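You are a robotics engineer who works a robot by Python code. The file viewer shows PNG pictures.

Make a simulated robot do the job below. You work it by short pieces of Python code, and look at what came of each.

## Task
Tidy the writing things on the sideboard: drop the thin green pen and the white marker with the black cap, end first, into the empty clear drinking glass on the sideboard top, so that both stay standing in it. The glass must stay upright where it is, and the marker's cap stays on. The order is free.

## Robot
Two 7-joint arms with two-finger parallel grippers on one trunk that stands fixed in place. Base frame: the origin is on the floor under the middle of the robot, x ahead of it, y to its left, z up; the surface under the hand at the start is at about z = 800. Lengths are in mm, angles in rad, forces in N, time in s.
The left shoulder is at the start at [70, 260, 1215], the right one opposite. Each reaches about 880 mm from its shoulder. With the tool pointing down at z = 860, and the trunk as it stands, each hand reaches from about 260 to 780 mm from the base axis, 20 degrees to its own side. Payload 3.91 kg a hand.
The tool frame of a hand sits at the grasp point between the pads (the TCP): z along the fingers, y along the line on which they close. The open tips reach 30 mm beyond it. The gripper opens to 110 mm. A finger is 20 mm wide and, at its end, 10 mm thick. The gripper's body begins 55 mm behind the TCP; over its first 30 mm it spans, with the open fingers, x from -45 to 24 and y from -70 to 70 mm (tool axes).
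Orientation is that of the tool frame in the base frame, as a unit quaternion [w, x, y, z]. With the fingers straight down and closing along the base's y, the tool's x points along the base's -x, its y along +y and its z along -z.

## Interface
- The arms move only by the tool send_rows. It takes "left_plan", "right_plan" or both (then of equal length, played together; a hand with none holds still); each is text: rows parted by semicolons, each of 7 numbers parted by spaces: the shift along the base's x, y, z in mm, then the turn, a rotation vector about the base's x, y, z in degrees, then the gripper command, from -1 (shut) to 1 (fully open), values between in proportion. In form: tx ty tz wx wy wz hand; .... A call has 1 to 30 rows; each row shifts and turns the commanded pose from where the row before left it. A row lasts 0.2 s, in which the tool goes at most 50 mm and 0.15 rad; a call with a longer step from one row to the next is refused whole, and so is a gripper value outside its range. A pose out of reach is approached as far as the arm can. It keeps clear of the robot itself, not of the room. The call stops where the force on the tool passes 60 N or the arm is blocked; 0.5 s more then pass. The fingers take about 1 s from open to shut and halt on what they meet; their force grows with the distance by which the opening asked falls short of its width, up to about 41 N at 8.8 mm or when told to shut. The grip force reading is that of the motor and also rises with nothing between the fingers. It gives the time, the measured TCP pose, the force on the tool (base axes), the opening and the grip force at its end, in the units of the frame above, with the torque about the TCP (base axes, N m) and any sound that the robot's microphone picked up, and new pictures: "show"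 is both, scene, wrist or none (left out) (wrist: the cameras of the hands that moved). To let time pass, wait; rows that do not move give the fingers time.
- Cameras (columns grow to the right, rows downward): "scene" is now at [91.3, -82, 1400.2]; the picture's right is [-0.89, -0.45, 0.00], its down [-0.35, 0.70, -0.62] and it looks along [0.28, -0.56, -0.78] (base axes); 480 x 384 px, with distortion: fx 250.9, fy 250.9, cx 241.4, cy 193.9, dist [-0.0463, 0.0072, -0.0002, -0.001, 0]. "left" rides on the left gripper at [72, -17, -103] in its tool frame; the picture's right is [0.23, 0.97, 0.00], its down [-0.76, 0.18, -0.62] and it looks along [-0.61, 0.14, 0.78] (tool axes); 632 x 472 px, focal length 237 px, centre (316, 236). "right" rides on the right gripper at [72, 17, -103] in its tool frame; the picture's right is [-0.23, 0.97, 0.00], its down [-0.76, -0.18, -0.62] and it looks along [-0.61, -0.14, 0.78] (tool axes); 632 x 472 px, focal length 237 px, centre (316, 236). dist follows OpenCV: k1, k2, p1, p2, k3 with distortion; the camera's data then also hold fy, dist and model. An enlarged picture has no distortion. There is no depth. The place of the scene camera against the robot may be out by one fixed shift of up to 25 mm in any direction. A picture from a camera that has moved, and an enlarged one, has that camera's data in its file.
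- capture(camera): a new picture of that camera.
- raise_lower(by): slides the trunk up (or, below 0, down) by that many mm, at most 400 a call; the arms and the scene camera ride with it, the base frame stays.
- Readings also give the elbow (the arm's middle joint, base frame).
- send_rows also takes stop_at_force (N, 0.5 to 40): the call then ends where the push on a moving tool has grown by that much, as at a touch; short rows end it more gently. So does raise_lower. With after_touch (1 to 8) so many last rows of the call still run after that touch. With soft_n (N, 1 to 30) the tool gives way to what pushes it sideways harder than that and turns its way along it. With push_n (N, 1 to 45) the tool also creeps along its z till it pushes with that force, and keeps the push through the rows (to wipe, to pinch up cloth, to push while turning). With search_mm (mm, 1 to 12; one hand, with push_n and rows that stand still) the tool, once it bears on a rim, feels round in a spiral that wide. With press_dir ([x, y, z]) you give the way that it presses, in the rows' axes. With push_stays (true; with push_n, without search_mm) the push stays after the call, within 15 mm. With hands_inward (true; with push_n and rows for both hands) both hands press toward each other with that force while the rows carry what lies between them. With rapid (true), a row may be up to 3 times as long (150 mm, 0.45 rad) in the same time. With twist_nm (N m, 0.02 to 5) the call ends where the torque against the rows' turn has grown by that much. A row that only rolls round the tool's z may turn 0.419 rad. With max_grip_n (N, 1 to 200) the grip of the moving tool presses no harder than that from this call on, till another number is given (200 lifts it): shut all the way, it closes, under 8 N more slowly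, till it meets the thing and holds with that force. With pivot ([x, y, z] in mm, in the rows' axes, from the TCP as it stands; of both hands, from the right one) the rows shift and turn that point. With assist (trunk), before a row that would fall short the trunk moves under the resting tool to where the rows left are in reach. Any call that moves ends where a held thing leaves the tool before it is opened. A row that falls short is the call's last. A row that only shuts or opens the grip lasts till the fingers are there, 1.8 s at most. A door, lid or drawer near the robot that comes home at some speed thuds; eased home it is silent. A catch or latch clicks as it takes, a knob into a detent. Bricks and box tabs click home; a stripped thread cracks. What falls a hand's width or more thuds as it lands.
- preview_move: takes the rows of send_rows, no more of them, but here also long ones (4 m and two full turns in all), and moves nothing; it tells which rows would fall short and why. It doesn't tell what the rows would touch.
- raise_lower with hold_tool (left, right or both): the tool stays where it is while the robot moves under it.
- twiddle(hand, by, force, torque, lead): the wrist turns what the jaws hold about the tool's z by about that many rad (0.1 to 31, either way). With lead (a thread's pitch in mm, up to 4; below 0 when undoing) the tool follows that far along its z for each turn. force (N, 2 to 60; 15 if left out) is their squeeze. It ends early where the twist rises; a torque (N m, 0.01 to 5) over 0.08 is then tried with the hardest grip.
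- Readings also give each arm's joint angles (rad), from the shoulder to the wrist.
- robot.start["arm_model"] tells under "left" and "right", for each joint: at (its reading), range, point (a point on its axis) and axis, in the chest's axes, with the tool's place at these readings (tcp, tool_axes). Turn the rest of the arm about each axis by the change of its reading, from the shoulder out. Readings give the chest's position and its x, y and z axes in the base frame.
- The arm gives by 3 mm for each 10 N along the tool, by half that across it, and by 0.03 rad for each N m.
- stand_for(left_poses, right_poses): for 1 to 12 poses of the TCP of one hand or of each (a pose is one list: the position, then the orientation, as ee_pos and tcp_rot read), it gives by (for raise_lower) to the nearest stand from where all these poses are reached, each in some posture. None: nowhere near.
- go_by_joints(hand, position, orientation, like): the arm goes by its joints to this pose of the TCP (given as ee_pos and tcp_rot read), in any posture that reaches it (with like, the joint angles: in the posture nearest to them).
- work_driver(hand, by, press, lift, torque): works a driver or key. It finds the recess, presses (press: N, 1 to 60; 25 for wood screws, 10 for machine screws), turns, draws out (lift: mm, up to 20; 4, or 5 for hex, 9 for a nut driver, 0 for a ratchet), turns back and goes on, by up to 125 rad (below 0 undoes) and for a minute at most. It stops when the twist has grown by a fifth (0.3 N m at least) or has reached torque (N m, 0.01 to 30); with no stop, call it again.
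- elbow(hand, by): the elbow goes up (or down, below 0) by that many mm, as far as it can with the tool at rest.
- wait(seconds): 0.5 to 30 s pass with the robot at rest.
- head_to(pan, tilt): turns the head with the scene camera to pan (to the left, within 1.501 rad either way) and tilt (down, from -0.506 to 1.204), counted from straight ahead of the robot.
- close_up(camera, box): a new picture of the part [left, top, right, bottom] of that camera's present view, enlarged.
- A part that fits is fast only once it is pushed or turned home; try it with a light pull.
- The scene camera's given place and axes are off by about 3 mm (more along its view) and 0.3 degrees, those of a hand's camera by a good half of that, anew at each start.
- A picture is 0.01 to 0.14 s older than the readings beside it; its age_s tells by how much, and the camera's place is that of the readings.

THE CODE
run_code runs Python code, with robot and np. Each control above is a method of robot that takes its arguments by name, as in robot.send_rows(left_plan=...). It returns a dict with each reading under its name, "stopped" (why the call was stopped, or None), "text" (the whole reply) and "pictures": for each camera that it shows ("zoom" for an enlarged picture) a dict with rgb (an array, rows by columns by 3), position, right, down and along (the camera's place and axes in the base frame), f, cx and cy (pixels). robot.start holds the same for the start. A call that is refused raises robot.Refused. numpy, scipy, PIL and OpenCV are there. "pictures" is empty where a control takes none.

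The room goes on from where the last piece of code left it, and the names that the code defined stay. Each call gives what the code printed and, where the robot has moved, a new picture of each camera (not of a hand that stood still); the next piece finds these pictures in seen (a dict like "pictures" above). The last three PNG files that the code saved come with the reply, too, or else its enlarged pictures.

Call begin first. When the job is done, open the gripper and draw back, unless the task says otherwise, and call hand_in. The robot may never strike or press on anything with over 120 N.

Request:
begin()

```text
The code runs in /workdir/runs/start0.
time: 0.0
left_ee_pos: [456.5, -33.4, 1158.0]
left_tcp_rot: [0.0, 0.0, 1.0, 0.0]
left_ft_force: [0.4, 0.4, -0.2]
left_ft_torque: [-0.01, 0.03, -0.02]
left_width: 109.9
left_gripper_force: 0.0
left_joint angles: [2.417, -0.12, -2.059, 1.644, -0.887, 0.794, -2.876]
left_elbow: [327.4, 186.9, 1482.2]
right_ee_pos: [400.8, -522.4, 1119.0]
right_tcp_rot: [-0.001, 0.001, 1.0, 0.0]
right_ft_force: [-0.6, 0.5, 0.5]
right_ft_torque: [0.01, -0.02, 0.02]
right_width: 110.1
right_gripper_force: 0.1
right_joint angles: [-0.274, 2.211, 0.208, 1.929, -1.216, 0.525, 2.182]
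right_elbow: [163.9, -560.1, 1431.1]
trunk travel left (down, up): [-725.0, 215.0]
chest position: [-0.2, -0.3, 1214.6]
chest axes: [[1.0, -0.0002, -0.0001], [0.0002, 1.0, 0.0003], [0.0001, -0.0003, 1.0]]
head pan, tilt: [-1.105, 0.895]
at 0 s; pictures: scene, right, left
```

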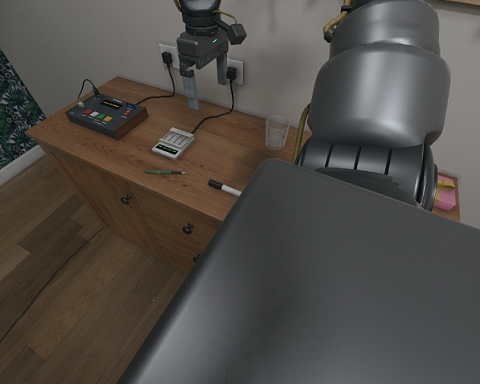

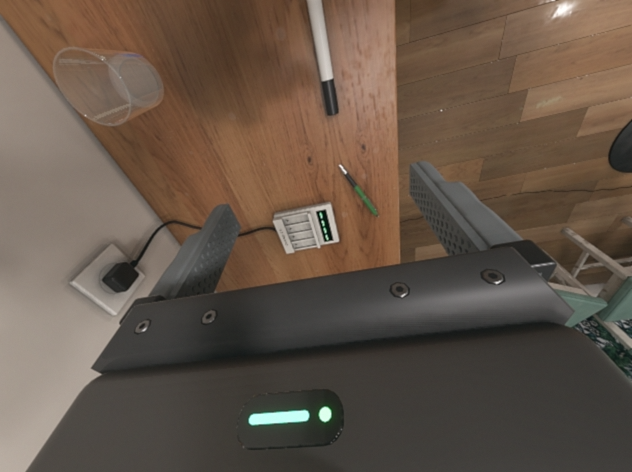

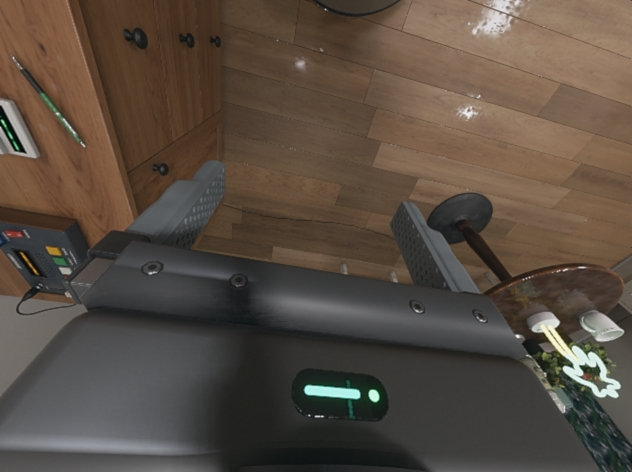

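```python
import numpy as np
from PIL import Image
print(robot.start.keys())
for k,p in robot.start['pictures'].items():
    print(k,{a:b for a,b in p.items() if a!='rgb'})
print(robot.start['arm_model'])
z=robot.close_up(camera='scene',box=[120,90,320,250])
Image.fromarray(z['pictures']['zoom']['rgb']).save('a.png')
print({a:b for a,b in z['pictures']['zoom'].items() if a!='rgb'}, z['pictures']['zoom']['rgb'].shape)
z=robot.close_up(camera='right',box=[250,0,450,230])
Image.fromarray(z['pictures']['zoom']['rgb']).save('b.png')
z=robot.close_up(camera='right',box=[30,20,190,140])
Image.fromarray(z['pictures']['zoom']['rgb']).save('c.png')
```

```text
dict_keys(['stopped', 'text', 'time', 'left_ee_pos', 'left_tcp_rot', 'left_ft_force', 'left_ft_torque', 'left_width', 'left_gripper_force', 'left_joint angles', 'left_elbow', 'right_ee_pos', 'right_tcp_rot', 'right_ft_force', 'right_ft_torque', 'right_width', 'right_gripper_force', 'right_joint angles', 'right_elbow', 'trunk travel left (down, up)', 'chest position', 'chest axes', 'head pan, tilt', 'pictures', 'arm_model'])
scene {'position': array([  91.3,  -82. , 1400.2]), 'right': array([-0.8932, -0.4498,  0.    ]), 'down': array([-0.3512,  0.6974, -0.6248]), 'along': array([ 0.281 , -0.558 , -0.7808]), 'f': 250.9, 'cx': 241.4, 'cy': 193.9, 'fy': 250.9, 'dist': array([-0.0463,  0.0072, -0.0002, -0.001 ,  0.    ]), 'model': 'radial', 'age_s': 0.095}
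right {'position': array([ 329.2, -505.6, 1221.6]), 'right': array([ 0.2295,  0.9733, -0.0011]), 'down': array([ 0.7624, -0.179 ,  0.6218]), 'along': array([ 0.605 , -0.1436, -0.7832]), 'f': 237.4, 'cx': 316.0, 'cy': 236.0, 'age_s': 0.089}
left {'position': array([ 384.6,  -52.4, 1262.4]), 'right': array([-2.279e-01,  9.737e-01,  1.000e-04]), 'down': array([0.7626, 0.1785, 0.6218]), 'along': array([ 0.6054,  0.1417, -0.7832]), 'f': 237.4, 'cx': 316.0, 'cy': 236.0, 'age_s': 0.096}
{'left': {'at': [2.41693, -0.12043, -2.05896, 1.64393, -0.88645, 0.7943, -2.8763], 'range': [[-1.15192, 2.96706], [-0.40143, 2.56563], [-2.56563, 2.56563], [0.03491, 2.51327], [-1.46608, 1.46608], [-2.00713, 2.00713], [-3.00197, 3.00197]], 'point': [[69.8, 188.1, 0.0], [69.8, 260.5, 0.0], [144.5, 246.9, 84.4], [327.5, 187.9, 269.3], [402.3, -18.7, 188.5], [455.7, -33.2, 134.1], [455.7, -33.2, 79.1]], 'axis': [[0.0, -1.0, 0.0003], [-0.7489, 0.0002, 0.6627], [-0.6579, 0.1199, -0.7435], [0.6987, 0.4655, -0.5432], [-0.6767, 0.1837, -0.713], [0.2618, 0.9651, 0.0001], [0.0004, -0.0002, 1.0]], 'slides': [False, False, False, False, False, False, False], 'tcp': [455.6, -33.2, -55.9], 'tool_axes': [[-1.0, -0.0004, 0.0004], [-0.0004, 1.0, 0.0002], [-0.0004, 0.0002, -1.0]]}, 'right': {'at': [-0.27471, 2.21081, 0.20769, 1.92789, -1.21615, 0.52569, 2.18219], 'range': [[-1.15192, 2.96706], [-0.40143, 2.56563], [-2.56563, 2.56563], [0.03491, 2.51327], [-1.46608, 1.46608], [-2.00713, 2.00713], [-3.00197, 3.00197]], 'point': [[69.8, -187.5, 0.1], [69.8, -259.8, 0.2], [88.2, -350.9, 65.4], [161.7, -559.5, 214.4], [378.5, -489.6, 160.3], [400.8, -521.5, 93.2], [400.8, -521.5, 38.2]], 'axis': [[0.0, -1.0, 0.0003], [-0.9625, 0.0001, 0.2712], [0.1619, -0.802, 0.575], [0.0143, 0.5845, 0.8112], [0.4966, -0.7083, 0.5016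], [0.8188, 0.574, -0.0001], [-0.0002, 0.0002, -1.0]], 'slides': [False, False, False, False, False, False, False], 'tcp': [400.8, -521.4, -96.8], 'tool_axes': [[-1.0, -0.0001, 0.0002], [-0.0001, 1.0, 0.0002], [-0.0002, 0.0002, -1.0]]}}
{'position': array([  91.3,  -82. , 1400.2]), 'right': array([-0.8932, -0.4498,  0.    ]), 'down': array([-0.3512,  0.6974, -0.6248]), 'along': array([ 0.281 , -0.558 , -0.7808]), 'f': 592.9, 'cx': 291.6, 'cy': 249.7, 'age_s': 0.095} (384, 480, 3)
at 0 s; pictures: a.png, b.png, c.png
```

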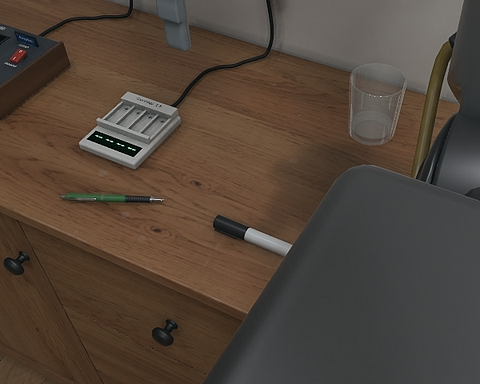

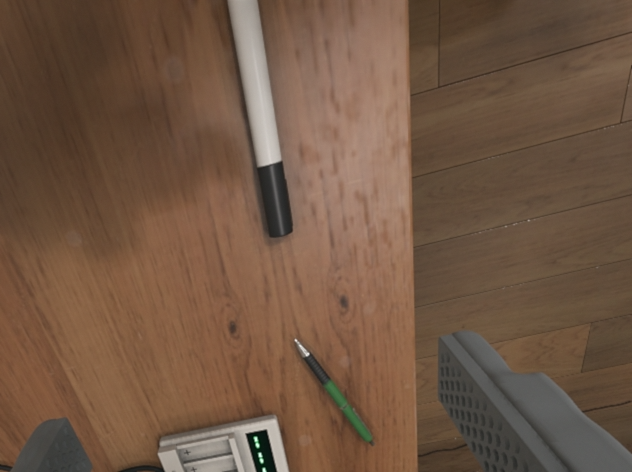

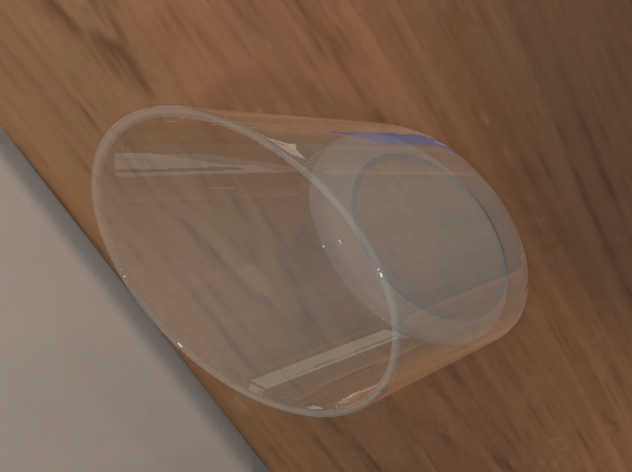

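```python
import cv2
from scipy.spatial.transform import Rotation as Rot
np.set_printoptions(precision=1,suppress=True)
def ray(p,u,v):
    if 'dist' in p and p['dist'] is not None:
        K=np.array([[p['f'],0,p['cx']],[0,p.get('fy',p['f']),p['cy']],[0,0,1]])
        x,y=cv2.undistortPoints(np.array([[[u,v]]],float),K,np.array(p['dist']))[0,0]
    else:
        x=(u-p['cx'])/p['f'];y=(v-p['cy'])/p['f']
    d=np.array(p['along'])+x*np.array(p['right'])+y*np.array(p['down'])
    return np.array(p['position'],float),d/np.linalg.norm(d)
def onz(p,u,v,z):
    o,d=ray(p,u,v);return o+d*(z-o[2])/d[2]
def tri(*obs):
    A=np.zeros((3,3));b=np.zeros(3);R=[]
    for p,u,v in obs:
        o,d=ray(p,u,v);M=np.eye(3)-np.outer(d,d);A+=M;b+=M@o;R.append((o,M))
    x=np.linalg.solve(A,b)
    return x,np.array([np.linalg.norm(M@(x-o)) for o,M in R])
def proj(p,X):
    d=np.array(X,float)-p['position'];z=d@p['along']
    return np.array([p['cx']+p['f']*(d@p['right'])/z,p['cy']+p['f']*(d@p['down'])/z])
P0=robot.start['pictures'];S,R_,L=P0['scene'],P0['right'],P0['left']
print('pen tip',tri((R_,340,165),(L,14,58)),tri((R_,340,165),(L,14,58),(S,187,173)))
print('pen end',tri((R_,377,214),(L,85,147)),tri((R_,377,214),(L,85,147),(S,145,171)))
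print('cap end',tri((R_,333,114),(S,209,183)))
print('glass bottom',tri((R_,137,81),(S,276,144)))
print('glass top',tri((R_,92,86),(S,277.5,121)))
```

```text
pen tip (array([ 502. , -502.1,  805.3]), array([0.9, 0.9])) (array([ 501.7, -502.6,  806.6]), array([1.2, 1.4, 1.5]))
pen end (array([ 626.3, -444.6,  804. ]), array([2.1, 2.1])) (array([ 625.8, -445.1,  807.9]), array([3.9, 2.3, 4.1]))
cap end (array([ 415.2, -498.9,  807.5]), array([0.2, 0.2]))
glass bottom (array([ 303.5, -782.3,  792.7]), array([2.7, 2.7]))
glass top (array([ 302.6, -763.2,  905.2]), array([2.2, 2.2]))
at 0 s; pictures: none, as the robot has not moved
```

```python
st=dict(robot.start)
def upd(r):
    for k,v in r.items():
        if k not in('pictures','text'): st[k]=v
    return r
def q2R(q): return Rot.from_quat([q[1],q[2],q[3],q[0]])
def R2q(R):
    q=R.as_quat();return [q[3],q[0],q[1],q[2]]
def pose(h='right'): return np.array(st[h+'_ee_pos'],float),q2R(st[h+'_tcp_rot'])
grip={'left':1.0,'right':1.0}
def rows_to(h,p,R=None,g=None,step=35,ang=6.5,start=None):
    p0,R0=start if start is not None else pose(h)
    if R is None:R=R0
    if g is None:g=grip[h]
    dp=np.array(p,float)-p0;rv=np.degrees((R*R0.inv()).as_rotvec())
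    n=int(max(1,np.ceil(np.linalg.norm(dp)/step),np.ceil(np.linalg.norm(rv)/ang)))
    return [list(dp/n)+list(rv/n)+[g]]*n
def txt(rows): return '; '.join(' '.join('%.3f'%x for x in r) for r in rows)
def rep(r,h='right'):
    print('t',r['time'],'stopped',r['stopped'],'pos',r[h+'_ee_pos'],'F',r[h+'_ft_force'],'w',r[h+'_width'],'gf',r[h+'_gripper_force'],'j',r[h+'_joint angles'],'elbow',r[h+'_elbow'])
def send(h,rows,**k):
    for i in range(0,len(rows),30):
        r=upd(robot.send_rows(**{h+'_plan':txt(rows[i:i+30])},**k))
        grip[h]=rows[min(i+29,len(rows)-1)][6]
        if r['stopped']:break
    rep(r,h)
    for l in r['text'].split('\n'):
        if 'sound' in l.lower() or 'short' in l.lower() or 'heard' in l.lower(): print('>>',l)
    return r
def move(h,p,R=None,g=None,step=35,ang=6.5,**k):
    return send(h,rows_to(h,p,R,g,step,ang),**k)
Rdown=q2R([0,0,1,0])
def ori(yaw,tilt):
    # tilt>0: tool z leans toward tool +x side (base -x at yaw 0)
    return Rot.from_euler('z',yaw,degrees=True)*Rot.from_euler('y',tilt,degrees=True)*Rdown
print(ori(0,30).as_matrix().round(2)*100)
rows=rows_to('right',[300,-600,1050],ori(0,25))
print(robot.preview_move(right_plan=txt(rows))['text'])
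```

```text
[[-87.   0. -50.]
 [  0. 100.   0.]
 [ 50.   0. -87.]]
every row is in reach
at 0 s; pictures: scene
```

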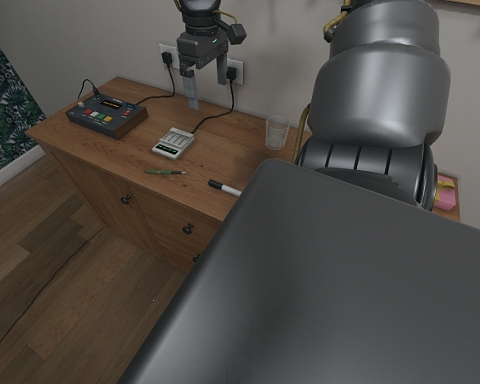

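```python
r=move('right',[330,-620,1030],ori(0,25),show='both')
V1=r['pictures']['right'];S1=r['pictures']['scene']
print(r['text'])
```

```text
t 1.7 stopped None pos [327.9, -620.3, 1031.2] F [0.5, 0.5, -0.1] w 110.1 gf 0.0 j [-0.614, 2.274, -0.065, 1.623, -1.23, 0.675, 1.787] elbow [238.2, -551.9, 1393.8]
time: 1.7
left_ee_pos: [454.7, -33.4, 1159.2]
left_tcp_rot: [0.0, 0.0, 1.0, 0.0]
left_ft_force: [-1.2, 0.2, -0.9]
left_ft_torque: [-0.03, 0.0, 0.0]
left_width: 109.9
left_gripper_force: 0.0
left_joint angles: [2.419, -0.12, -2.059, 1.642, -0.887, 0.798, -2.878]
left_elbow: [325.1, 189.7, 1483.9]
right_ee_pos: [327.9, -620.3, 1031.2]
right_tcp_rot: [-0.216, 0.0, 0.976, 0.0]
right_ft_force: [0.5, 0.5, -0.1]
right_ft_torque: [0.0, 0.0, 0.01]
right_width: 110.1
right_gripper_force: 0.0
right_joint angles: [-0.614, 2.274, -0.065, 1.623, -1.23, 0.675, 1.787]
right_elbow: [238.2, -551.9, 1393.8]
right joints allow a turn about the tool's z of: [1.222, -5.061]
trunk travel left (down, up): [-725.0, 215.0]
chest position: [-0.8, 0.2, 1215.4]
chest axes: [[1.0, 0.0, 0.0004], [0.0, 1.0, -0.0001], [-0.0004, 0.0001, 1.0]]
head pan, tilt: [-1.105, 0.895]
at 2 s; pictures: scene, right
```

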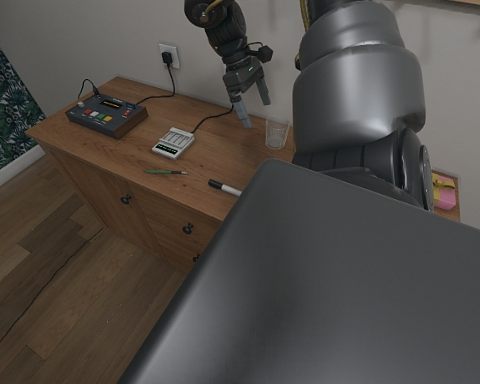

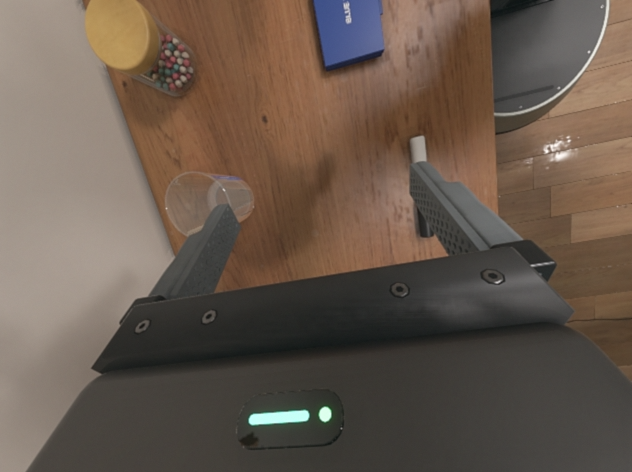

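```python
def zoom(cam,box,name):
    z=robot.close_up(camera=cam,box=[int(b) for b in box])['pictures']['zoom']
    Image.fromarray(z['rgb']).save(name);return z
def zoom_at(cam,p,X,half,name):
    u,v=proj(p,X);W,H=p['rgb'].shape[1],p['rgb'].shape[0]
    hw=half*W/H
    u=np.clip(u,hw,W-hw);v=np.clip(v,half,H-half)
    return zoom(cam,[u-hw,v-half,u+hw,v+half],name)
r=move('right',[390,-720,1030],ori(0,25),show='wrist')
V2=r['pictures']['right']
Z2=zoom_at('right',V2,[303,-768,860],55,'a.png')
r=move('right',[430,-510,980],ori(0,25),show='wrist')
V3=r['pictures']['right']
Z3=zoom_at('right',V3,[345,-500,808],75,'b.png')
Z3g=zoom_at('right',V3,[303,-768,860],60,'c.png')
```

```text
t 3.2 stopped None pos [393.7, -719.5, 1026.2] F [-0.3, 0.1, 0.2] w 110.1 gf 0.0 j [-1.079, 2.423, -0.22, 0.918, -1.108, 1.129, 1.424] elbow [329.7, -513.2, 1319.2]
t 5.6 stopped None pos [428.2, -510.0, 980.8] F [-0.1, -0.2, 0.5] w 110.1 gf 0.0 j [-0.962, 2.419, 0.332, 1.569, -1.183, 0.71, 2.084] elbow [325.6, -499.4, 1355.3]
at 6 s; pictures: scene, right, a.png, b.png, c.png
```

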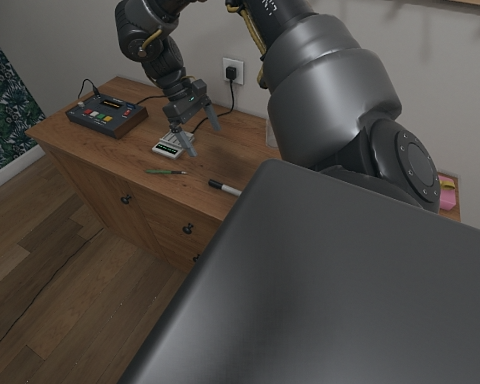

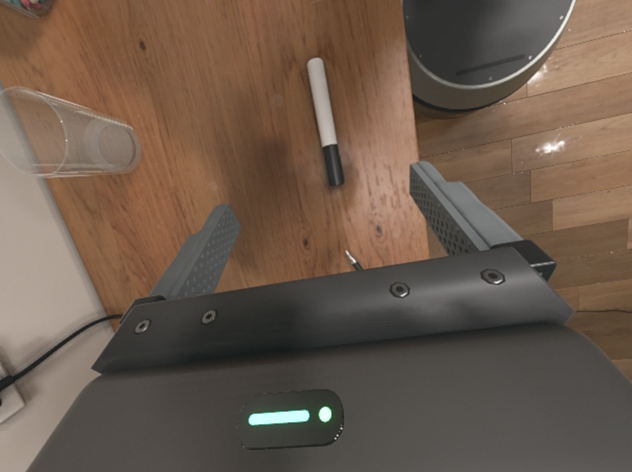

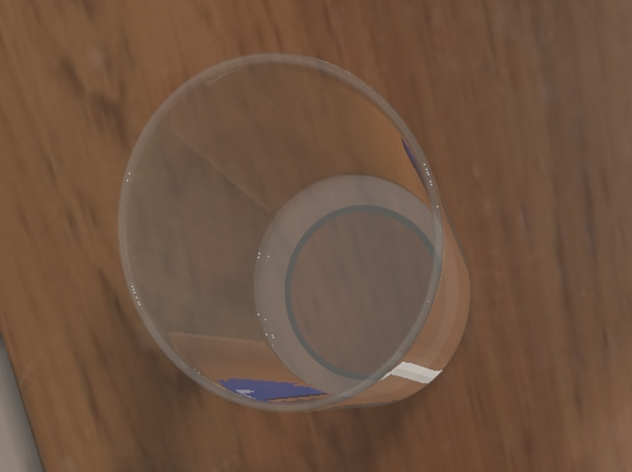

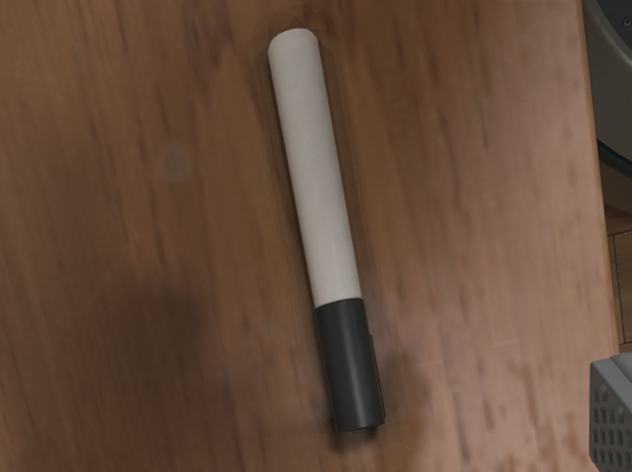

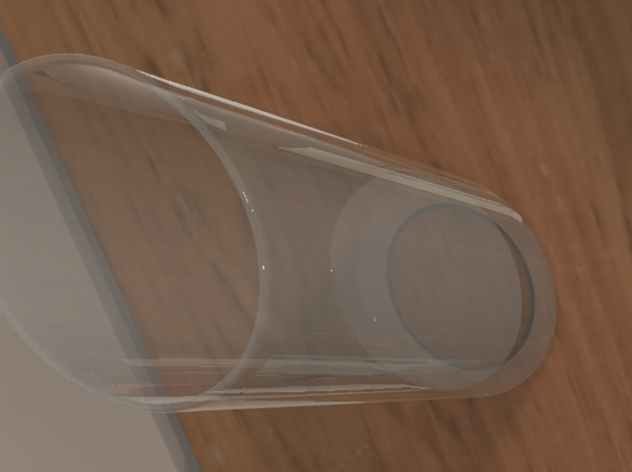

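```python
from scipy.optimize import least_squares
rim2=[(275,54),(119,225),(290,411),(442,240),(160,107),(380,97),(160,350),(400,365),(425,160)]
rim3=[(75,54),(267,270),(160,411),(200,115),(243,190),(230,380),(30,340)]
def f(x,obs): return [np.linalg.norm(onz(p,u,v,x[2])[:2]-x[:2])-x[3] for p,pts in obs for u,v in pts]
s=least_squares(f,[303,-768,900,38],args=([(Z2,rim2),(Z3g,rim3)],));print('rim',s.x,s.fun);rim=s.x
b2=[(360,175),(255,285),(290,205),(420,195),(285,365)]
b3=[(331,270),(360,205),(375,360),(522,290)]
s=least_squares(f,[303,-768,815,30],args=([(Z2,b2),(Z3g,b3)],));print('inner floor',s.x,s.fun)
b2=[(365,205),(286,290),(370,379),(310,228),(310,355)]
b3=[(387,270),(450,202),(535,300),(470,370)]
s=least_squares(f,[303,-768,803,25],args=([(Z2,b2),(Z3g,b3)],));print('foot ring',s.x,s.fun)
for n,(u,v) in dict(end=(292,36),joint=(338,304),cap=(360,428),l=(296,190),r=(343,185),cl=(325,370),cr=(372,365)).items():
    print(n,onz(Z3,u,v,809))
print(tri((Z3,338,302),(R_,329,81)))
print(tri((V3,346,251),(R_,340,165),(L,14,58)))
```

```text
rim [ 308.3 -770.4  892.3   39.6] [-0.   0.1 -0.1  0.1  0.2 -0.1  0.6  1.2 -0.1 -0.1 -0.3  0.4  0.9 -1.
 -0.6 -1.1]
inner floor [ 309.9 -769.6  813.    33.1] [ 0.8  0.6  0.2  1.2 -0.   0.5 -2.6  0.1 -0.9]
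foot ring [ 308.3 -770.6  799.9   26.5] [ 0.3 -0.2 -0.   0.1  0.2 -0.2 -0.1 -0.2  0.2]
end [ 279.6 -496.   809. ]
joint [ 369.4 -497.3  809. ]
cap [ 415.8 -497.6  809. ]
l [ 327.7 -504.7  809. ]
r [ 330.  -487.7  809. ]
cl [ 391.7 -506.7  809. ]
cr [ 393.6 -488.8  809. ]
(array([ 369.8, -496.8,  818.4]), array([0.2, 0.2]))
(array([ 501.9, -501.7,  805.8]), array([0.5, 1. , 0.9]))
at 6 s; pictures: none, as the robot has not moved
```

```python
def toolcam(p,h='right'):
    P,R=pose(h);q=dict(p)
    q['position']=R.inv().apply(p['position']-P)
    for k in('right','down','along'):q[k]=R.inv().apply(p[k])
    return q
def ony(p,u,v,y):
    o,d=ray(p,u,v);return o+d*(y-o[1])/d[1]
T=toolcam(V3);print(T['position'])
Za=zoom('right',[380,140,500,260],'a.png')
Ta=toolcam(Za)
r=send('right',[[0,0,0,0,0,0,-0.3]]*3,show='wrist')
Zb=zoom('right',[250,140,410,300],'b.png');Tb=toolcam(Zb)
def drop_ori(yaw,a): return ori(yaw,-(90-a))
for a in (30,40):
  for yaw in(-90,-65,-45):
    p1=[360,-497,900];R1=ori(0,a)
    rows=rows_to('right',p1,R1,step=1e4,ang=1e3)+rows_to('right',[360,-497,825],R1,step=1e4,ang=1e3,start=(np.array(p1),R1))
    rows+=[[0,0,200,0,0,0,-0.3]]
    rows+=rows_to('right',[340,-600,1025],drop_ori(yaw,a),step=1e4,ang=1e3,start=(np.array([360,-497,1025]),R1))
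    rows+=[[-32,-150,0,0,0,0,-0.3],[0,0,-115,0,0,0,-0.3]]
    print(a,yaw,robot.preview_move(right_plan=txt(rows))['text'])
```

```text
[  72.9   17.3 -104.8]
t 6.9 stopped None pos [428.4, -509.6, 981.1] F [-0.7, 0.3, 0.0] w 38.8 gf 0.1 j [-0.962, 2.421, 0.333, 1.569, -1.183, 0.712, 2.086] elbow [322.9, -501.2, 1352.5]
30 -90 right hand would fall short: row 2, 4, 5, 6 (row 2: joint 1, 2 at its end (1 is at the shoulder); short by 33.0 mm and 0.0 rad; another posture of the arm reaches the last pose; with assist the robot looks for a place from which the rows are in reach)
30 -65 right hand would fall short: row 2, 4, 5, 6 (row 2: joint 1, 2 at its end (1 is at the shoulder); short by 33.0 mm and 0.0 rad; another posture of the arm reaches the last pose; with assist the robot looks for a place from which the rows are in reach)
30 -45 right hand would fall short: row 2 (row 2: joint 1, 2 at its end (1 is at the shoulder); short by 33.0 mm and 0.0 rad; another posture of the arm reaches the last pose; with assist the robot looks for a place from which the rows are in reach)
40 -90 right hand would fall short: row 2, 3, 4, 5, 6 (row 2: joint 1, 2 at its end (1 is at the shoulder); short by 76.0 mm and 0.0 rad; another posture of the arm reaches the last pose; with assist the robot looks for a place from which the rows are in reach)
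40 -65 right hand would fall short: row 2, 3, 4, 5, 6 (row 2: joint 1, 2 at its end (1 is at the shoulder); short by 76.0 mm and 0.0 rad; another posture of the arm reaches the last pose; with assist the robot looks for a place from which the rows are in reach)
40 -45 right hand would fall short: row 2, 3 (row 2: joint 1, 2 at its end (1 is at the shoulder); short by 76.0 mm and 0.0 rad; another posture of the arm reaches the last pose; with assist the robot looks for a place from which the rows are in reach)
at 7 s; pictures: scene, right, a.png, b.png
```

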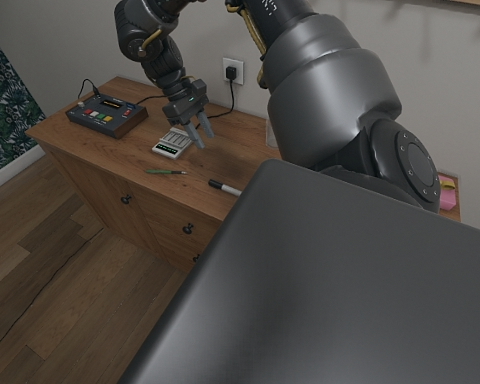

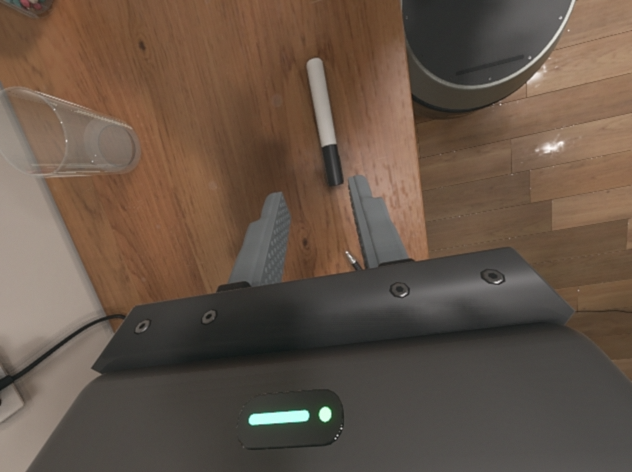

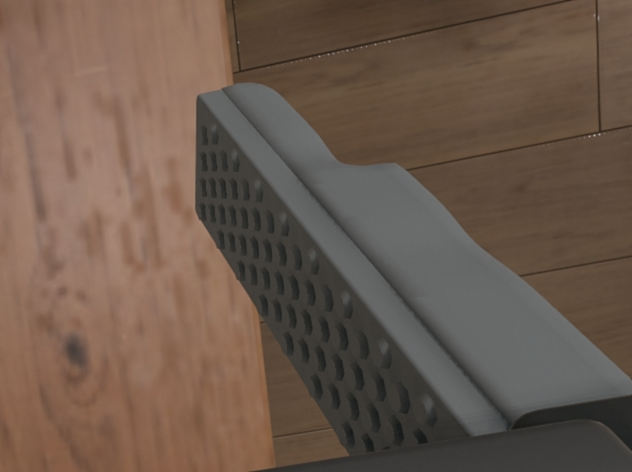

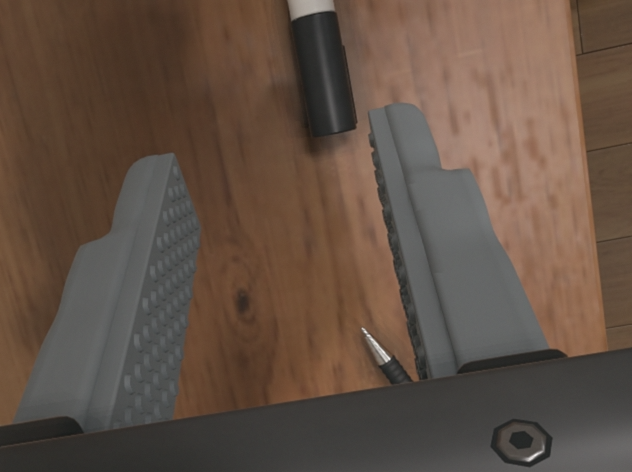

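```python
print(ony(Ta,197,96,55),ony(Ta,196,212,55),ony(Tb,175,153,-19.4),ony(Tb,201,228,-19.4))
AM=robot.start['arm_model']
def fk(q,h='right',chest=None,full=False):
    m=AM[h];R=np.eye(3);t=np.zeros(3);pts=[]
    for i in range(7):
        a=np.array(m['axis'][i]);a=a/np.linalg.norm(a);p=np.array(m['point'][i])
        pts.append(R@p+t)
        Ri=Rot.from_rotvec(a*(q[i]-m['at'][i])).as_matrix()
        t=R@(p-Ri@p)+t;R=R@Ri
    c=np.array(st['chest position'] if chest is None else chest)
    P=R@np.array(m['tcp'])+t+c;M=R@np.array(m['tool_axes']).T
    if full:return P,Rot.from_matrix(M),np.array(pts)+c
    return P,Rot.from_matrix(M)
P,R,pts=fk(st['right_joint angles'],full=True);print(P,R2q(R),pose()[0],st['right_tcp_rot']);print(pts)
def ik(p,R,q0,h='right',chest=None,w=0.0):
    lo,hi=np.array(AM[h]['range']).T
    mid=(lo+hi)/2;half=(hi-lo)/2
    def f(q):
        P,M=fk(q,h,chest);return np.r_[(P-p),200*(M*R.inv()).as_rotvec(),w*((q-mid)/half)**3]
    s=least_squares(f,np.clip(q0,lo+1e-3,hi-1e-3),bounds=(lo,hi),max_nfev=80)
    return s.x,np.linalg.norm(s.fun[:6]),np.min(np.minimum(s.x-lo,hi-s.x))
q0=np.array(st['right_joint angles'])
for dz in (0,-100,-200):
    c=[0,0,1215+dz]
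    for name,p,R in [('mark30',[368,-497,828],ori(0,30)),('mark40',[368,-497,828],ori(0,40)),('pen20',[610,-452,830],ori(25,20)),('pen30',[610,-452,830],ori(25,30)),('drop30',[308,-770,910],drop_ori(-60,30)),('drop30_45',[308,-770,910],drop_ori(-45,30)),('drop40',[308,-770,910],drop_ori(-60,40))]:
        q,e,mg=ik(np.array(p,float),R,q0,chest=c,w=1.0)
        print(dz,name,' '.join('%.2f'%x for x in q),'err %.1f mg %.2f'%(e,mg),'elbow',fk(q,chest=c,full=True)[2][3])
```

```text
[13.4 55.  18.6] [-4.6 55.  18.3] [  8.6 -19.4  28.4] [-10.6 -19.4  27.7]
[ 428.7 -509.2  981.9] [np.float64(-0.21697972917363048), np.float64(-0.0007517191660228727), np.float64(0.9761737954375298), np.float64(0.001988252278043219)] [ 428.4 -509.6  981.1] [-0.217, -0.001, 0.976, 0.002]
[[  70.1 -187.9 1213.2]
 [  70.1 -260.2 1213.3]
 [ 140.1 -335.2 1262. ]
 [ 325.6 -502.3 1355.7]
 [ 511.5 -466.  1218. ]
 [ 509.2 -509.9 1154.1]
 [ 485.9 -509.7 1104.2]]
0 mark30 -1.15 2.54 -0.04 1.77 -0.47 0.51 2.45 err 26.2 mg 0.00 elbow [ 366.  -476.2 1313.2]
0 mark40 -1.15 2.57 -0.04 1.74 -0.52 0.63 2.43 err 48.6 mg 0.00 elbow [ 371.6 -467.1 1315.7]
0 pen20 -1.15 2.57 0.27 1.49 -0.56 0.40 2.03 err 103.1 mg 0.00 elbow [ 376.  -458.9 1318.8]
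0 pen30 -1.15 2.57 0.31 1.49 -0.66 0.44 1.99 err 126.4 mg 0.00 elbow [ 376.4 -458.  1319.4]
0 drop30 0.50 1.78 -1.49 1.91 0.15 -0.98 2.28 err 0.0 mg 0.60 elbow [  48.3 -636.2 1259.8]
0 drop30_45 0.17 1.82 -1.44 1.85 0.59 -0.71 2.04 err 0.0 mg 0.66 elbow [  63.6 -634.3 1277.1]
0 drop40 0.84 1.82 -1.58 1.89 -0.32 -0.79 2.44 err 0.0 mg 0.56 elbow [  23.8 -634.4 1256.4]
-100 mark30 -1.02 2.39 0.26 1.75 -1.03 0.61 2.24 err 0.0 mg 0.13 elbow [ 324.8 -513.3 1237.3]
-100 mark40 -1.13 2.50 0.23 1.61 -1.10 0.80 2.14 err 0.0 mg 0.02 elbow [ 361.5 -479.5 1219.3]
-100 pen20 -1.15 2.57 0.51 1.33 -0.96 0.53 1.83 err 61.2 mg 0.00 elbow [ 378.3 -453.2 1223. ]
-100 pen30 -1.15 2.57 0.54 1.34 -1.07 0.52 1.79 err 88.3 mg 0.00 elbow [ 378.5 -452.5 1223.6]
-100 drop30 1.24 1.96 -1.62 2.04 -0.50 -0.93 2.32 err 0.0 mg 0.47 elbow [ -40.3 -621.3 1151.8]
-100 drop30_45 0.76 2.04 -1.56 2.00 0.11 -0.62 2.05 err 0.0 mg 0.51 elbow [ -29.1 -611.2 1219.7]
-100 drop40 1.18 1.93 -1.43 1.98 -0.84 -0.72 2.51 err 0.0 mg 0.50 elbow [ -26.  -624.5 1159.9]
-200 mark30 -0.75 2.44 0.17 1.81 -1.16 0.77 2.17 err 0.0 mg 0.12 elbow [ 292.7 -499.3 1207.8]
-200 mark40 -0.88 2.56 0.13 1.69 -1.22 0.93 2.03 err 0.0 mg 0.00 elbow [ 335.6 -464.2 1193.4]
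-200 pen20 -1.15 2.57 0.83 1.13 -1.46 0.49 1.54 err 46.0 mg 0.00 elbow [ 379.6 -446.7 1130.2]
-200 pen30 -1.15 2.57 0.81 1.17 -1.47 0.48 1.55 err 74.1 mg 0.00 elbow [ 379.6 -447.2 1129.6]
-200 drop30 1.02 2.03 -1.11 2.08 -0.93 -0.77 2.58 err 0.0 mg 0.42 elbow [ -44.1 -611.7 1101. ]
-200 drop30_45 1.46 2.11 -1.39 2.04 -0.75 -0.55 2.07 err 0.0 mg 0.46 elbow [ -96.5 -600.2 1040.2]
-200 drop40 0.77 2.06 -0.91 2.00 -0.98 -0.51 2.67 err 0.0 mg 0.33 elbow [ -24.7 -605.5 1140.6]
at 7 s; pictures: none, as the robot has not moved
```

```python
for dz in (0,-80,-150):
    c=[0,0,1215+dz]
    for name,p,R,j7 in [('mark180_30',[285,-497,828],ori(180,30),-1),('mark180_20',[285,-497,828],ori(180,20),-1),('pen0',[600,-457,830],ori(25,0),1.8),('pen10',[600,-457,830],ori(25,10),1.8),('pen205_25',[520,-493,830],ori(205,25),-1.4),('drop25',[308,-770,935],drop_ori(-55,25),2.2)]:
        qq=np.array([0,2,0,1.8,-0.5,0.3,j7])
        q,e,mg=ik(np.array(p,float),R,qq,chest=c,w=1.0)
        print(dz,name,' '.join('%.2f'%x for x in q),'err %.1f mg %.2f'%(e,mg),'elbow',fk(q,chest=c,full=True)[2][3])
def prev(h,poses):
    s=pose(h);rows=[]
    for p,R in poses:
        rows+=rows_to(h,p,R,step=1e4,ang=1e3,start=s);s=(np.array(p,float),R)
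    return robot.preview_move(**{h+'_plan':txt(rows)})['text']
print(prev('right',[([350,-510,1000],ori(0,0)),([350,-510,1000],ori(90,0)),([300,-500,960],ori(180,25)),([285,-497,828],ori(180,25)),([300,-520,1030],ori(180,25)),([330,-560,1060],ori(90,0)),([330,-560,1060],ori(0,0)),([330,-620,1060],drop_ori(-50,25)),([308,-770,1060],drop_ori(-50,25)),([308,-770,930],drop_ori(-50,25))]))
```

```text
0 mark180_30 0.03 1.73 -1.21 2.29 0.15 -0.57 -1.60 err 0.0 mg 0.22 elbow [  79.8 -638.1 1246.3]
0 mark180_20 0.16 1.70 -1.05 2.28 -0.38 -0.54 -1.30 err 0.0 mg 0.24 elbow [  81.3 -638.4 1241. ]
0 pen0 -1.15 2.57 0.15 1.53 -0.29 0.30 2.11 err 58.1 mg 0.00 elbow [ 374.6 -462.  1317.3]
0 pen10 -1.15 2.57 0.21 1.51 -0.43 0.36 2.07 err 76.2 mg 0.00 elbow [ 375.3 -460.5 1318. ]
0 pen205_25 1.05 1.24 -1.38 1.62 -0.84 -0.12 -1.73 err 0.0 mg 0.63 elbow [ 205.4 -607.2 1143.8]
0 drop25 0.27 1.82 -1.44 1.93 0.53 -0.95 2.07 err 0.0 mg 0.58 elbow [  56.7 -634.1 1277.3]
-80 mark180_30 0.30 1.93 -1.25 2.44 -0.08 -0.52 -1.42 err 0.0 mg 0.07 elbow [  48.4 -624.6 1238.2]
-80 mark180_20 0.25 1.89 -0.95 2.42 -0.54 -0.43 -1.12 err 0.0 mg 0.09 elbow [  63.7 -627.2 1230.6]
-80 pen0 -1.15 2.57 0.34 1.37 -0.60 0.49 1.98 err 10.8 mg 0.00 elbow [ 376.8 -457.2 1239.9]
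-80 pen10 -1.15 2.57 0.40 1.37 -0.75 0.51 1.92 err 35.4 mg 0.00 elbow [ 377.4 -455.7 1240.9]
-80 pen205_25 -0.92 2.13 0.21 1.79 -0.31 0.08 -1.34 err 0.0 mg 0.23 elbow [ 251.4 -578.  1234.9]
-80 drop25 0.81 1.99 -1.56 2.06 0.06 -0.90 2.12 err 0.0 mg 0.46 elbow [ -22.2 -617.6 1222.9]
-150 mark180_30 0.12 2.19 -1.08 2.51 -0.01 -0.37 -1.29 err 2.9 mg 0.00 elbow [  61.5 -584.2 1262.3]
-150 mark180_20 0.34 2.05 -0.82 2.50 -0.66 -0.26 -0.98 err 0.0 mg 0.01 elbow [  38.6 -606.4 1216.9]
-150 pen0 -1.10 2.54 0.53 1.30 -0.92 0.56 1.81 err 0.0 mg 0.03 elbow [ 366.7 -462.4 1187.5]
-150 pen10 -1.15 2.57 0.63 1.22 -1.13 0.57 1.70 err 16.9 mg 0.00 elbow [ 379.  -450.7 1175.3]
-150 pen205_25 -0.71 2.08 0.25 1.84 -0.54 0.15 -1.34 err 0.0 mg 0.44 elbow [ 217.3 -586.6 1190.2]
-150 drop25 1.43 2.07 -1.52 2.10 -0.63 -0.85 2.18 err 0.0 mg 0.41 elbow [ -80.6 -607.6 1088.9]
every row is in reach
at 7 s; pictures: scene
```

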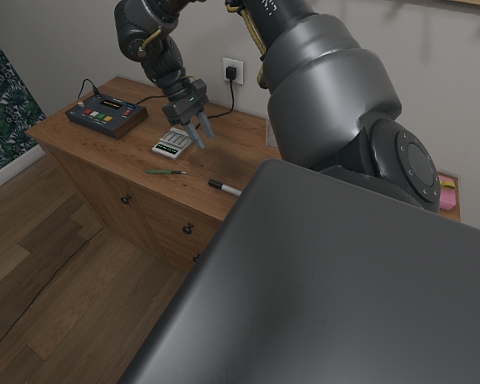

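```python
r=move('right',[350,-510,1000],ori(0,0))
r=move('right',[350,-510,1000],ori(90,0),ang=15)
r=move('right',[350,-510,1000],ori(180,0),ang=15)
r=move('right',[420,-500,960],ori(180,25),show='wrist')
V4=r['pictures']['right']
Z4=zoom_at('right',V4,[563,-474,805],75,'a.png')
r=move('right',[270,-497,900],ori(180,25),show='both')
V5=r['pictures']['right']
Z5=zoom_at('right',V5,[345,-497,808],110,'b.png')
```

```text
t 8.2 stopped None pos [348.7, -509.0, 1000.4] F [-0.4, -0.3, 0.3] w 38.8 gf 0.0 j [-0.347, 1.95, 0.187, 2.175, -1.22, 0.187, 2.309] elbow [149.8, -611.1, 1340.6]
t 10.6 stopped None pos [351.3, -509.9, 998.6] F [0.0, 0.5, 0.6] w 38.8 gf 0.1 j [-0.342, 1.988, 0.129, 2.164, -1.154, 0.192, 0.737] elbow [151.7, -605.9, 1351.4]
t 12.4 stopped None pos [349.2, -510.7, 1001.5] F [-0.3, -0.5, -0.1] w 38.8 gf 0.2 j [-0.319, 2.012, 0.079, 2.168, -1.117, 0.199, -0.843] elbow [151.3, -602.5, 1362.3]
t 13.7 stopped None pos [419.9, -499.0, 960.8] F [-0.1, 0.6, 0.1] w 38.8 gf 0.2 j [-0.358, 1.78, 0.096, 2.206, -0.887, -0.272, -0.93] elbow [126.1, -629.5, 1283.2]
t 15.5 stopped None pos [268.7, -499.1, 898.4] F [0.4, 0.3, -0.5] w 38.8 gf 0.1 j [0.213, 1.937, -1.169, 2.44, -0.178, -0.503, -1.347] elbow [58.0, -624.6, 1324.1]
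at 16 s; pictures: scene, right, a.png, b.png
```

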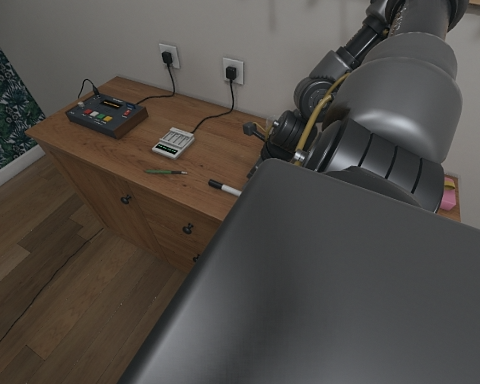

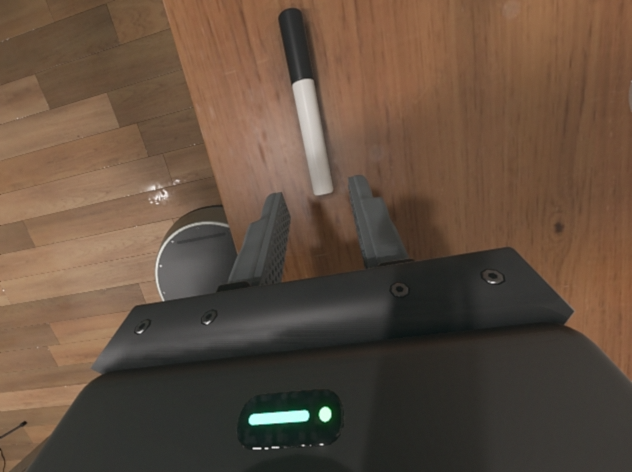

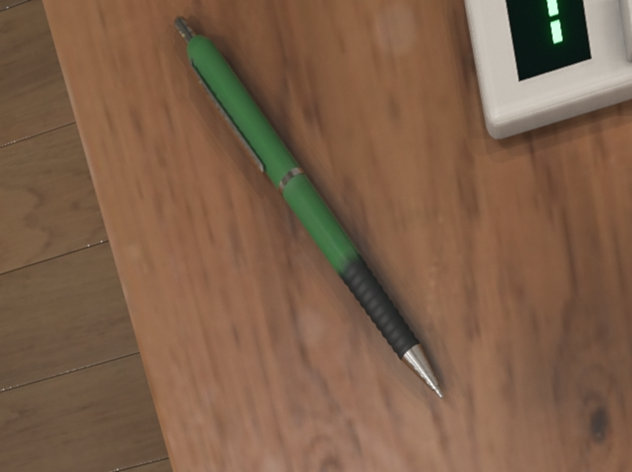

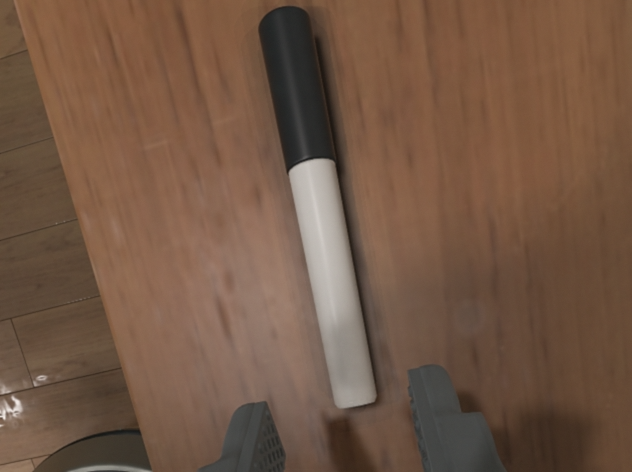

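```python
for n,(u,v) in dict(end=(355,400),joint=(311,167),cap=(284,18),l=(311,290),r=(357,282)).items():
    print(n,onz(Z5,u,v,808.5))
print('joint top',tri((Z3,338,299),(Z5,311,159)))
for n,(u,v) in dict(btn=(179,19),top=(197,42),ring=(291,180),grip0=(351,266),grip1=(409,351),tip=(441,397),l=(313,230),r=(333,217)).items():
    print(n,onz(Z4,u,v,805))
print(tri((Z4,441,397),(V3,346,251),(R_,340,165),(L,14,58)))
print(pose()[0],pose()[1].as_matrix()*100)
```

```text
end [ 281.2 -499.4  808.5]
joint [ 369.2 -500.1  808.5]
cap [ 417.3 -500.8  808.5]
l [ 326.9 -490.6  808.5]
r [ 325.9 -509.1  808.5]
joint top (array([ 368.9, -499. ,  815.6]), array([2.2, 2.2]))
btn [ 631.2 -444.4  805. ]
top [ 623.6 -448.4  805. ]
ring [ 578.3 -468.6  805. ]
grip0 [ 548.7 -482.2  805. ]
grip1 [ 518.4 -495.7  805. ]
tip [ 501.6 -503.4  805. ]
l [ 562.3 -472.2  805. ]
r [ 564.3 -479.7  805. ]
(array([ 502. , -502.3,  805.1]), array([1.2, 1.1, 0.8, 1. ]))
[ 268.7 -499.1  898.4] [[  90.9    0.3   41.6]
 [   0.4 -100.    -0.1]
 [  41.6    0.3  -90.9]]
at 16 s; pictures: none, as the robot has not moved
```

```python
Rm=ori(180-0.5,20)
r=move('right',[289,-499,855],Rm,step=20)
r=move('right',[289,-499,842],Rm,step=7,stop_at_force=6,show='wrist')
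V6=r['pictures']['right']
print(onz(V6,0,0,808))
Z6=zoom('right',[220,60,420,260],'a.png')
```

```text
t 16.6 stopped None pos [290.0, -498.1, 855.8] F [0.1, -0.2, 0.5] w 38.8 gf 0.0 j [0.157, 1.766, -0.981, 2.327, -0.438, -0.51, -1.223] elbow [78.2, -635.3, 1263.7]
t 17.6 stopped None pos [289.4, -498.6, 841.6] F [1.0, 0.5, -0.7] w 38.8 gf 0.0 j [0.147, 1.733, -0.99, 2.302, -0.433, -0.524, -1.244] elbow [83.8, -638.5, 1249.2]
[ 447.6 -348.9  808. ]
at 18 s; pictures: scene, right, a.png
```

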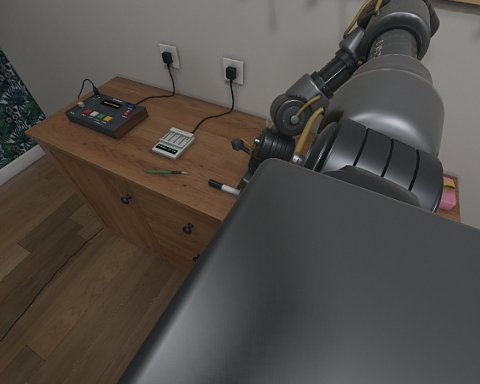

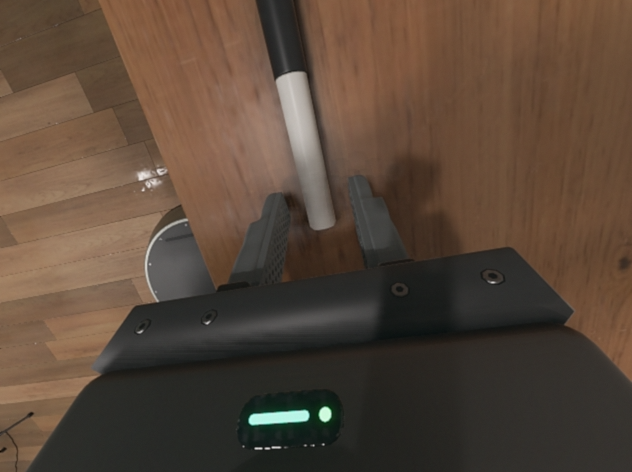

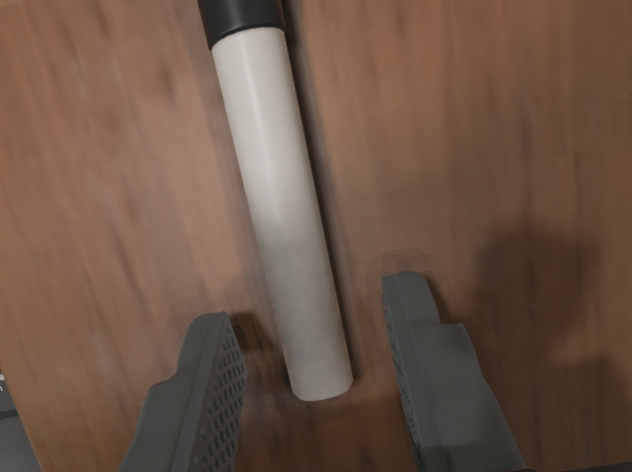

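```python
print(onz(Z6,321,382,808.5),onz(Z6,247,42,808.5))
g=grip['right']
r=send('right',[[0,0,-1.5,0,0,0,g]]*9,stop_at_force=3,show='wrist')
print(r['text'])
```

```text
[ 283.9 -499.7  808.5] [ 370.7 -500.4  808.5]
t 19.8 stopped stopped in row 9 (right hand): the force on the tool changed by as much as was asked; the commanded pose now lies on the row's line, as far along as the tool got pos [289.9, -498.8, 831.8] F [0.3, -1.3, 0.4] w 38.8 gf 0.3 j [0.138, 1.709, -1.002, 2.281, -0.414, -0.531, -1.269] elbow [81.3, -637.6, 1242.3]
time: 19.8
left_ee_pos: [456.1, -34.8, 1158.1]
left_tcp_rot: [-0.001, 0.0, 1.0, 0.001]
left_ft_force: [0.5, 0.2, 0.2]
left_ft_torque: [0.02, -0.01, -0.02]
left_width: 109.9
left_gripper_force: 0.0
left_joint angles: [2.419, -0.12, -2.059, 1.642, -0.887, 0.796, -2.878]
left_elbow: [324.9, 183.6, 1485.7]
right_ee_pos: [289.9, -498.8, 831.8]
right_tcp_rot: [0.001, 0.985, -0.003, 0.174]
right_ft_force: [0.3, -1.3, 0.4]
right_ft_torque: [0.02, 0.0, -0.02]
right_width: 38.8
right_gripper_force: 0.3
right_joint angles: [0.138, 1.709, -1.002, 2.281, -0.414, -0.531, -1.269]
right_elbow: [81.3, -637.6, 1242.3]
right joints allow a turn about the tool's z of: [4.189, -1.745]
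trunk travel left (down, up): [-724.0, 216.0]
chest position: [-0.6, -0.7, 1214.0]
chest axes: [[1.0, 0.0, -0.0001], [0.0, 1.0, 0.0002], [0.0001, -0.0002, 1.0]]
head pan, tilt: [-1.105, 0.895]
stopped in row 9 (right hand): the force on the tool changed by as much as was asked; the commanded pose now lies on the row's line, as far along as the tool got
at 20 s; pictures: scene, right
```

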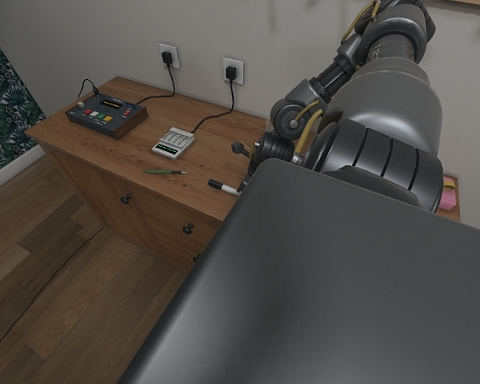

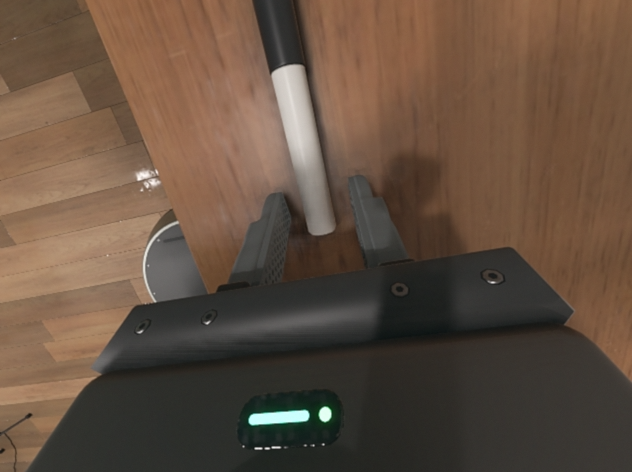

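```python
r=send('right',[[0,-0.5,0.8,0,0,0,g]])
r=send('right',[[0,0,0,0,0,0,-1]]*3,max_grip_n=20)
r=send('right',[[0,0,5,0,0,0,-1]]*2+[[0,0,15,0,0,0,-1]]*4,show='both')
V7=r['pictures']['right']
Z7=zoom('right',[170,0,470,260],'a.png')
```

```text
t 20.3 stopped None pos [289.6, -499.1, 832.1] F [0.2, 0.4, -0.9] w 38.8 gf 0.1 j [0.14, 1.71, -1.002, 2.283, -0.415, -0.532, -1.267] elbow [84.9, -639.4, 1241.5]
t 22.3 stopped None pos [289.9, -499.6, 832.2] F [-0.5, -0.2, 0.3] w 16.5 gf 17.8 j [0.14, 1.712, -1.002, 2.279, -0.414, -0.527, -1.269] elbow [82.7, -635.4, 1239.6]
t 24.0 stopped None pos [289.5, -499.0, 901.6] F [-0.2, -0.6, -0.3] w 16.5 gf 18.1 j [0.185, 1.876, -0.895, 2.402, -0.536, -0.433, -1.11] elbow [70.9, -626.3, 1307.2]
at 24 s; pictures: scene, right, a.png
```

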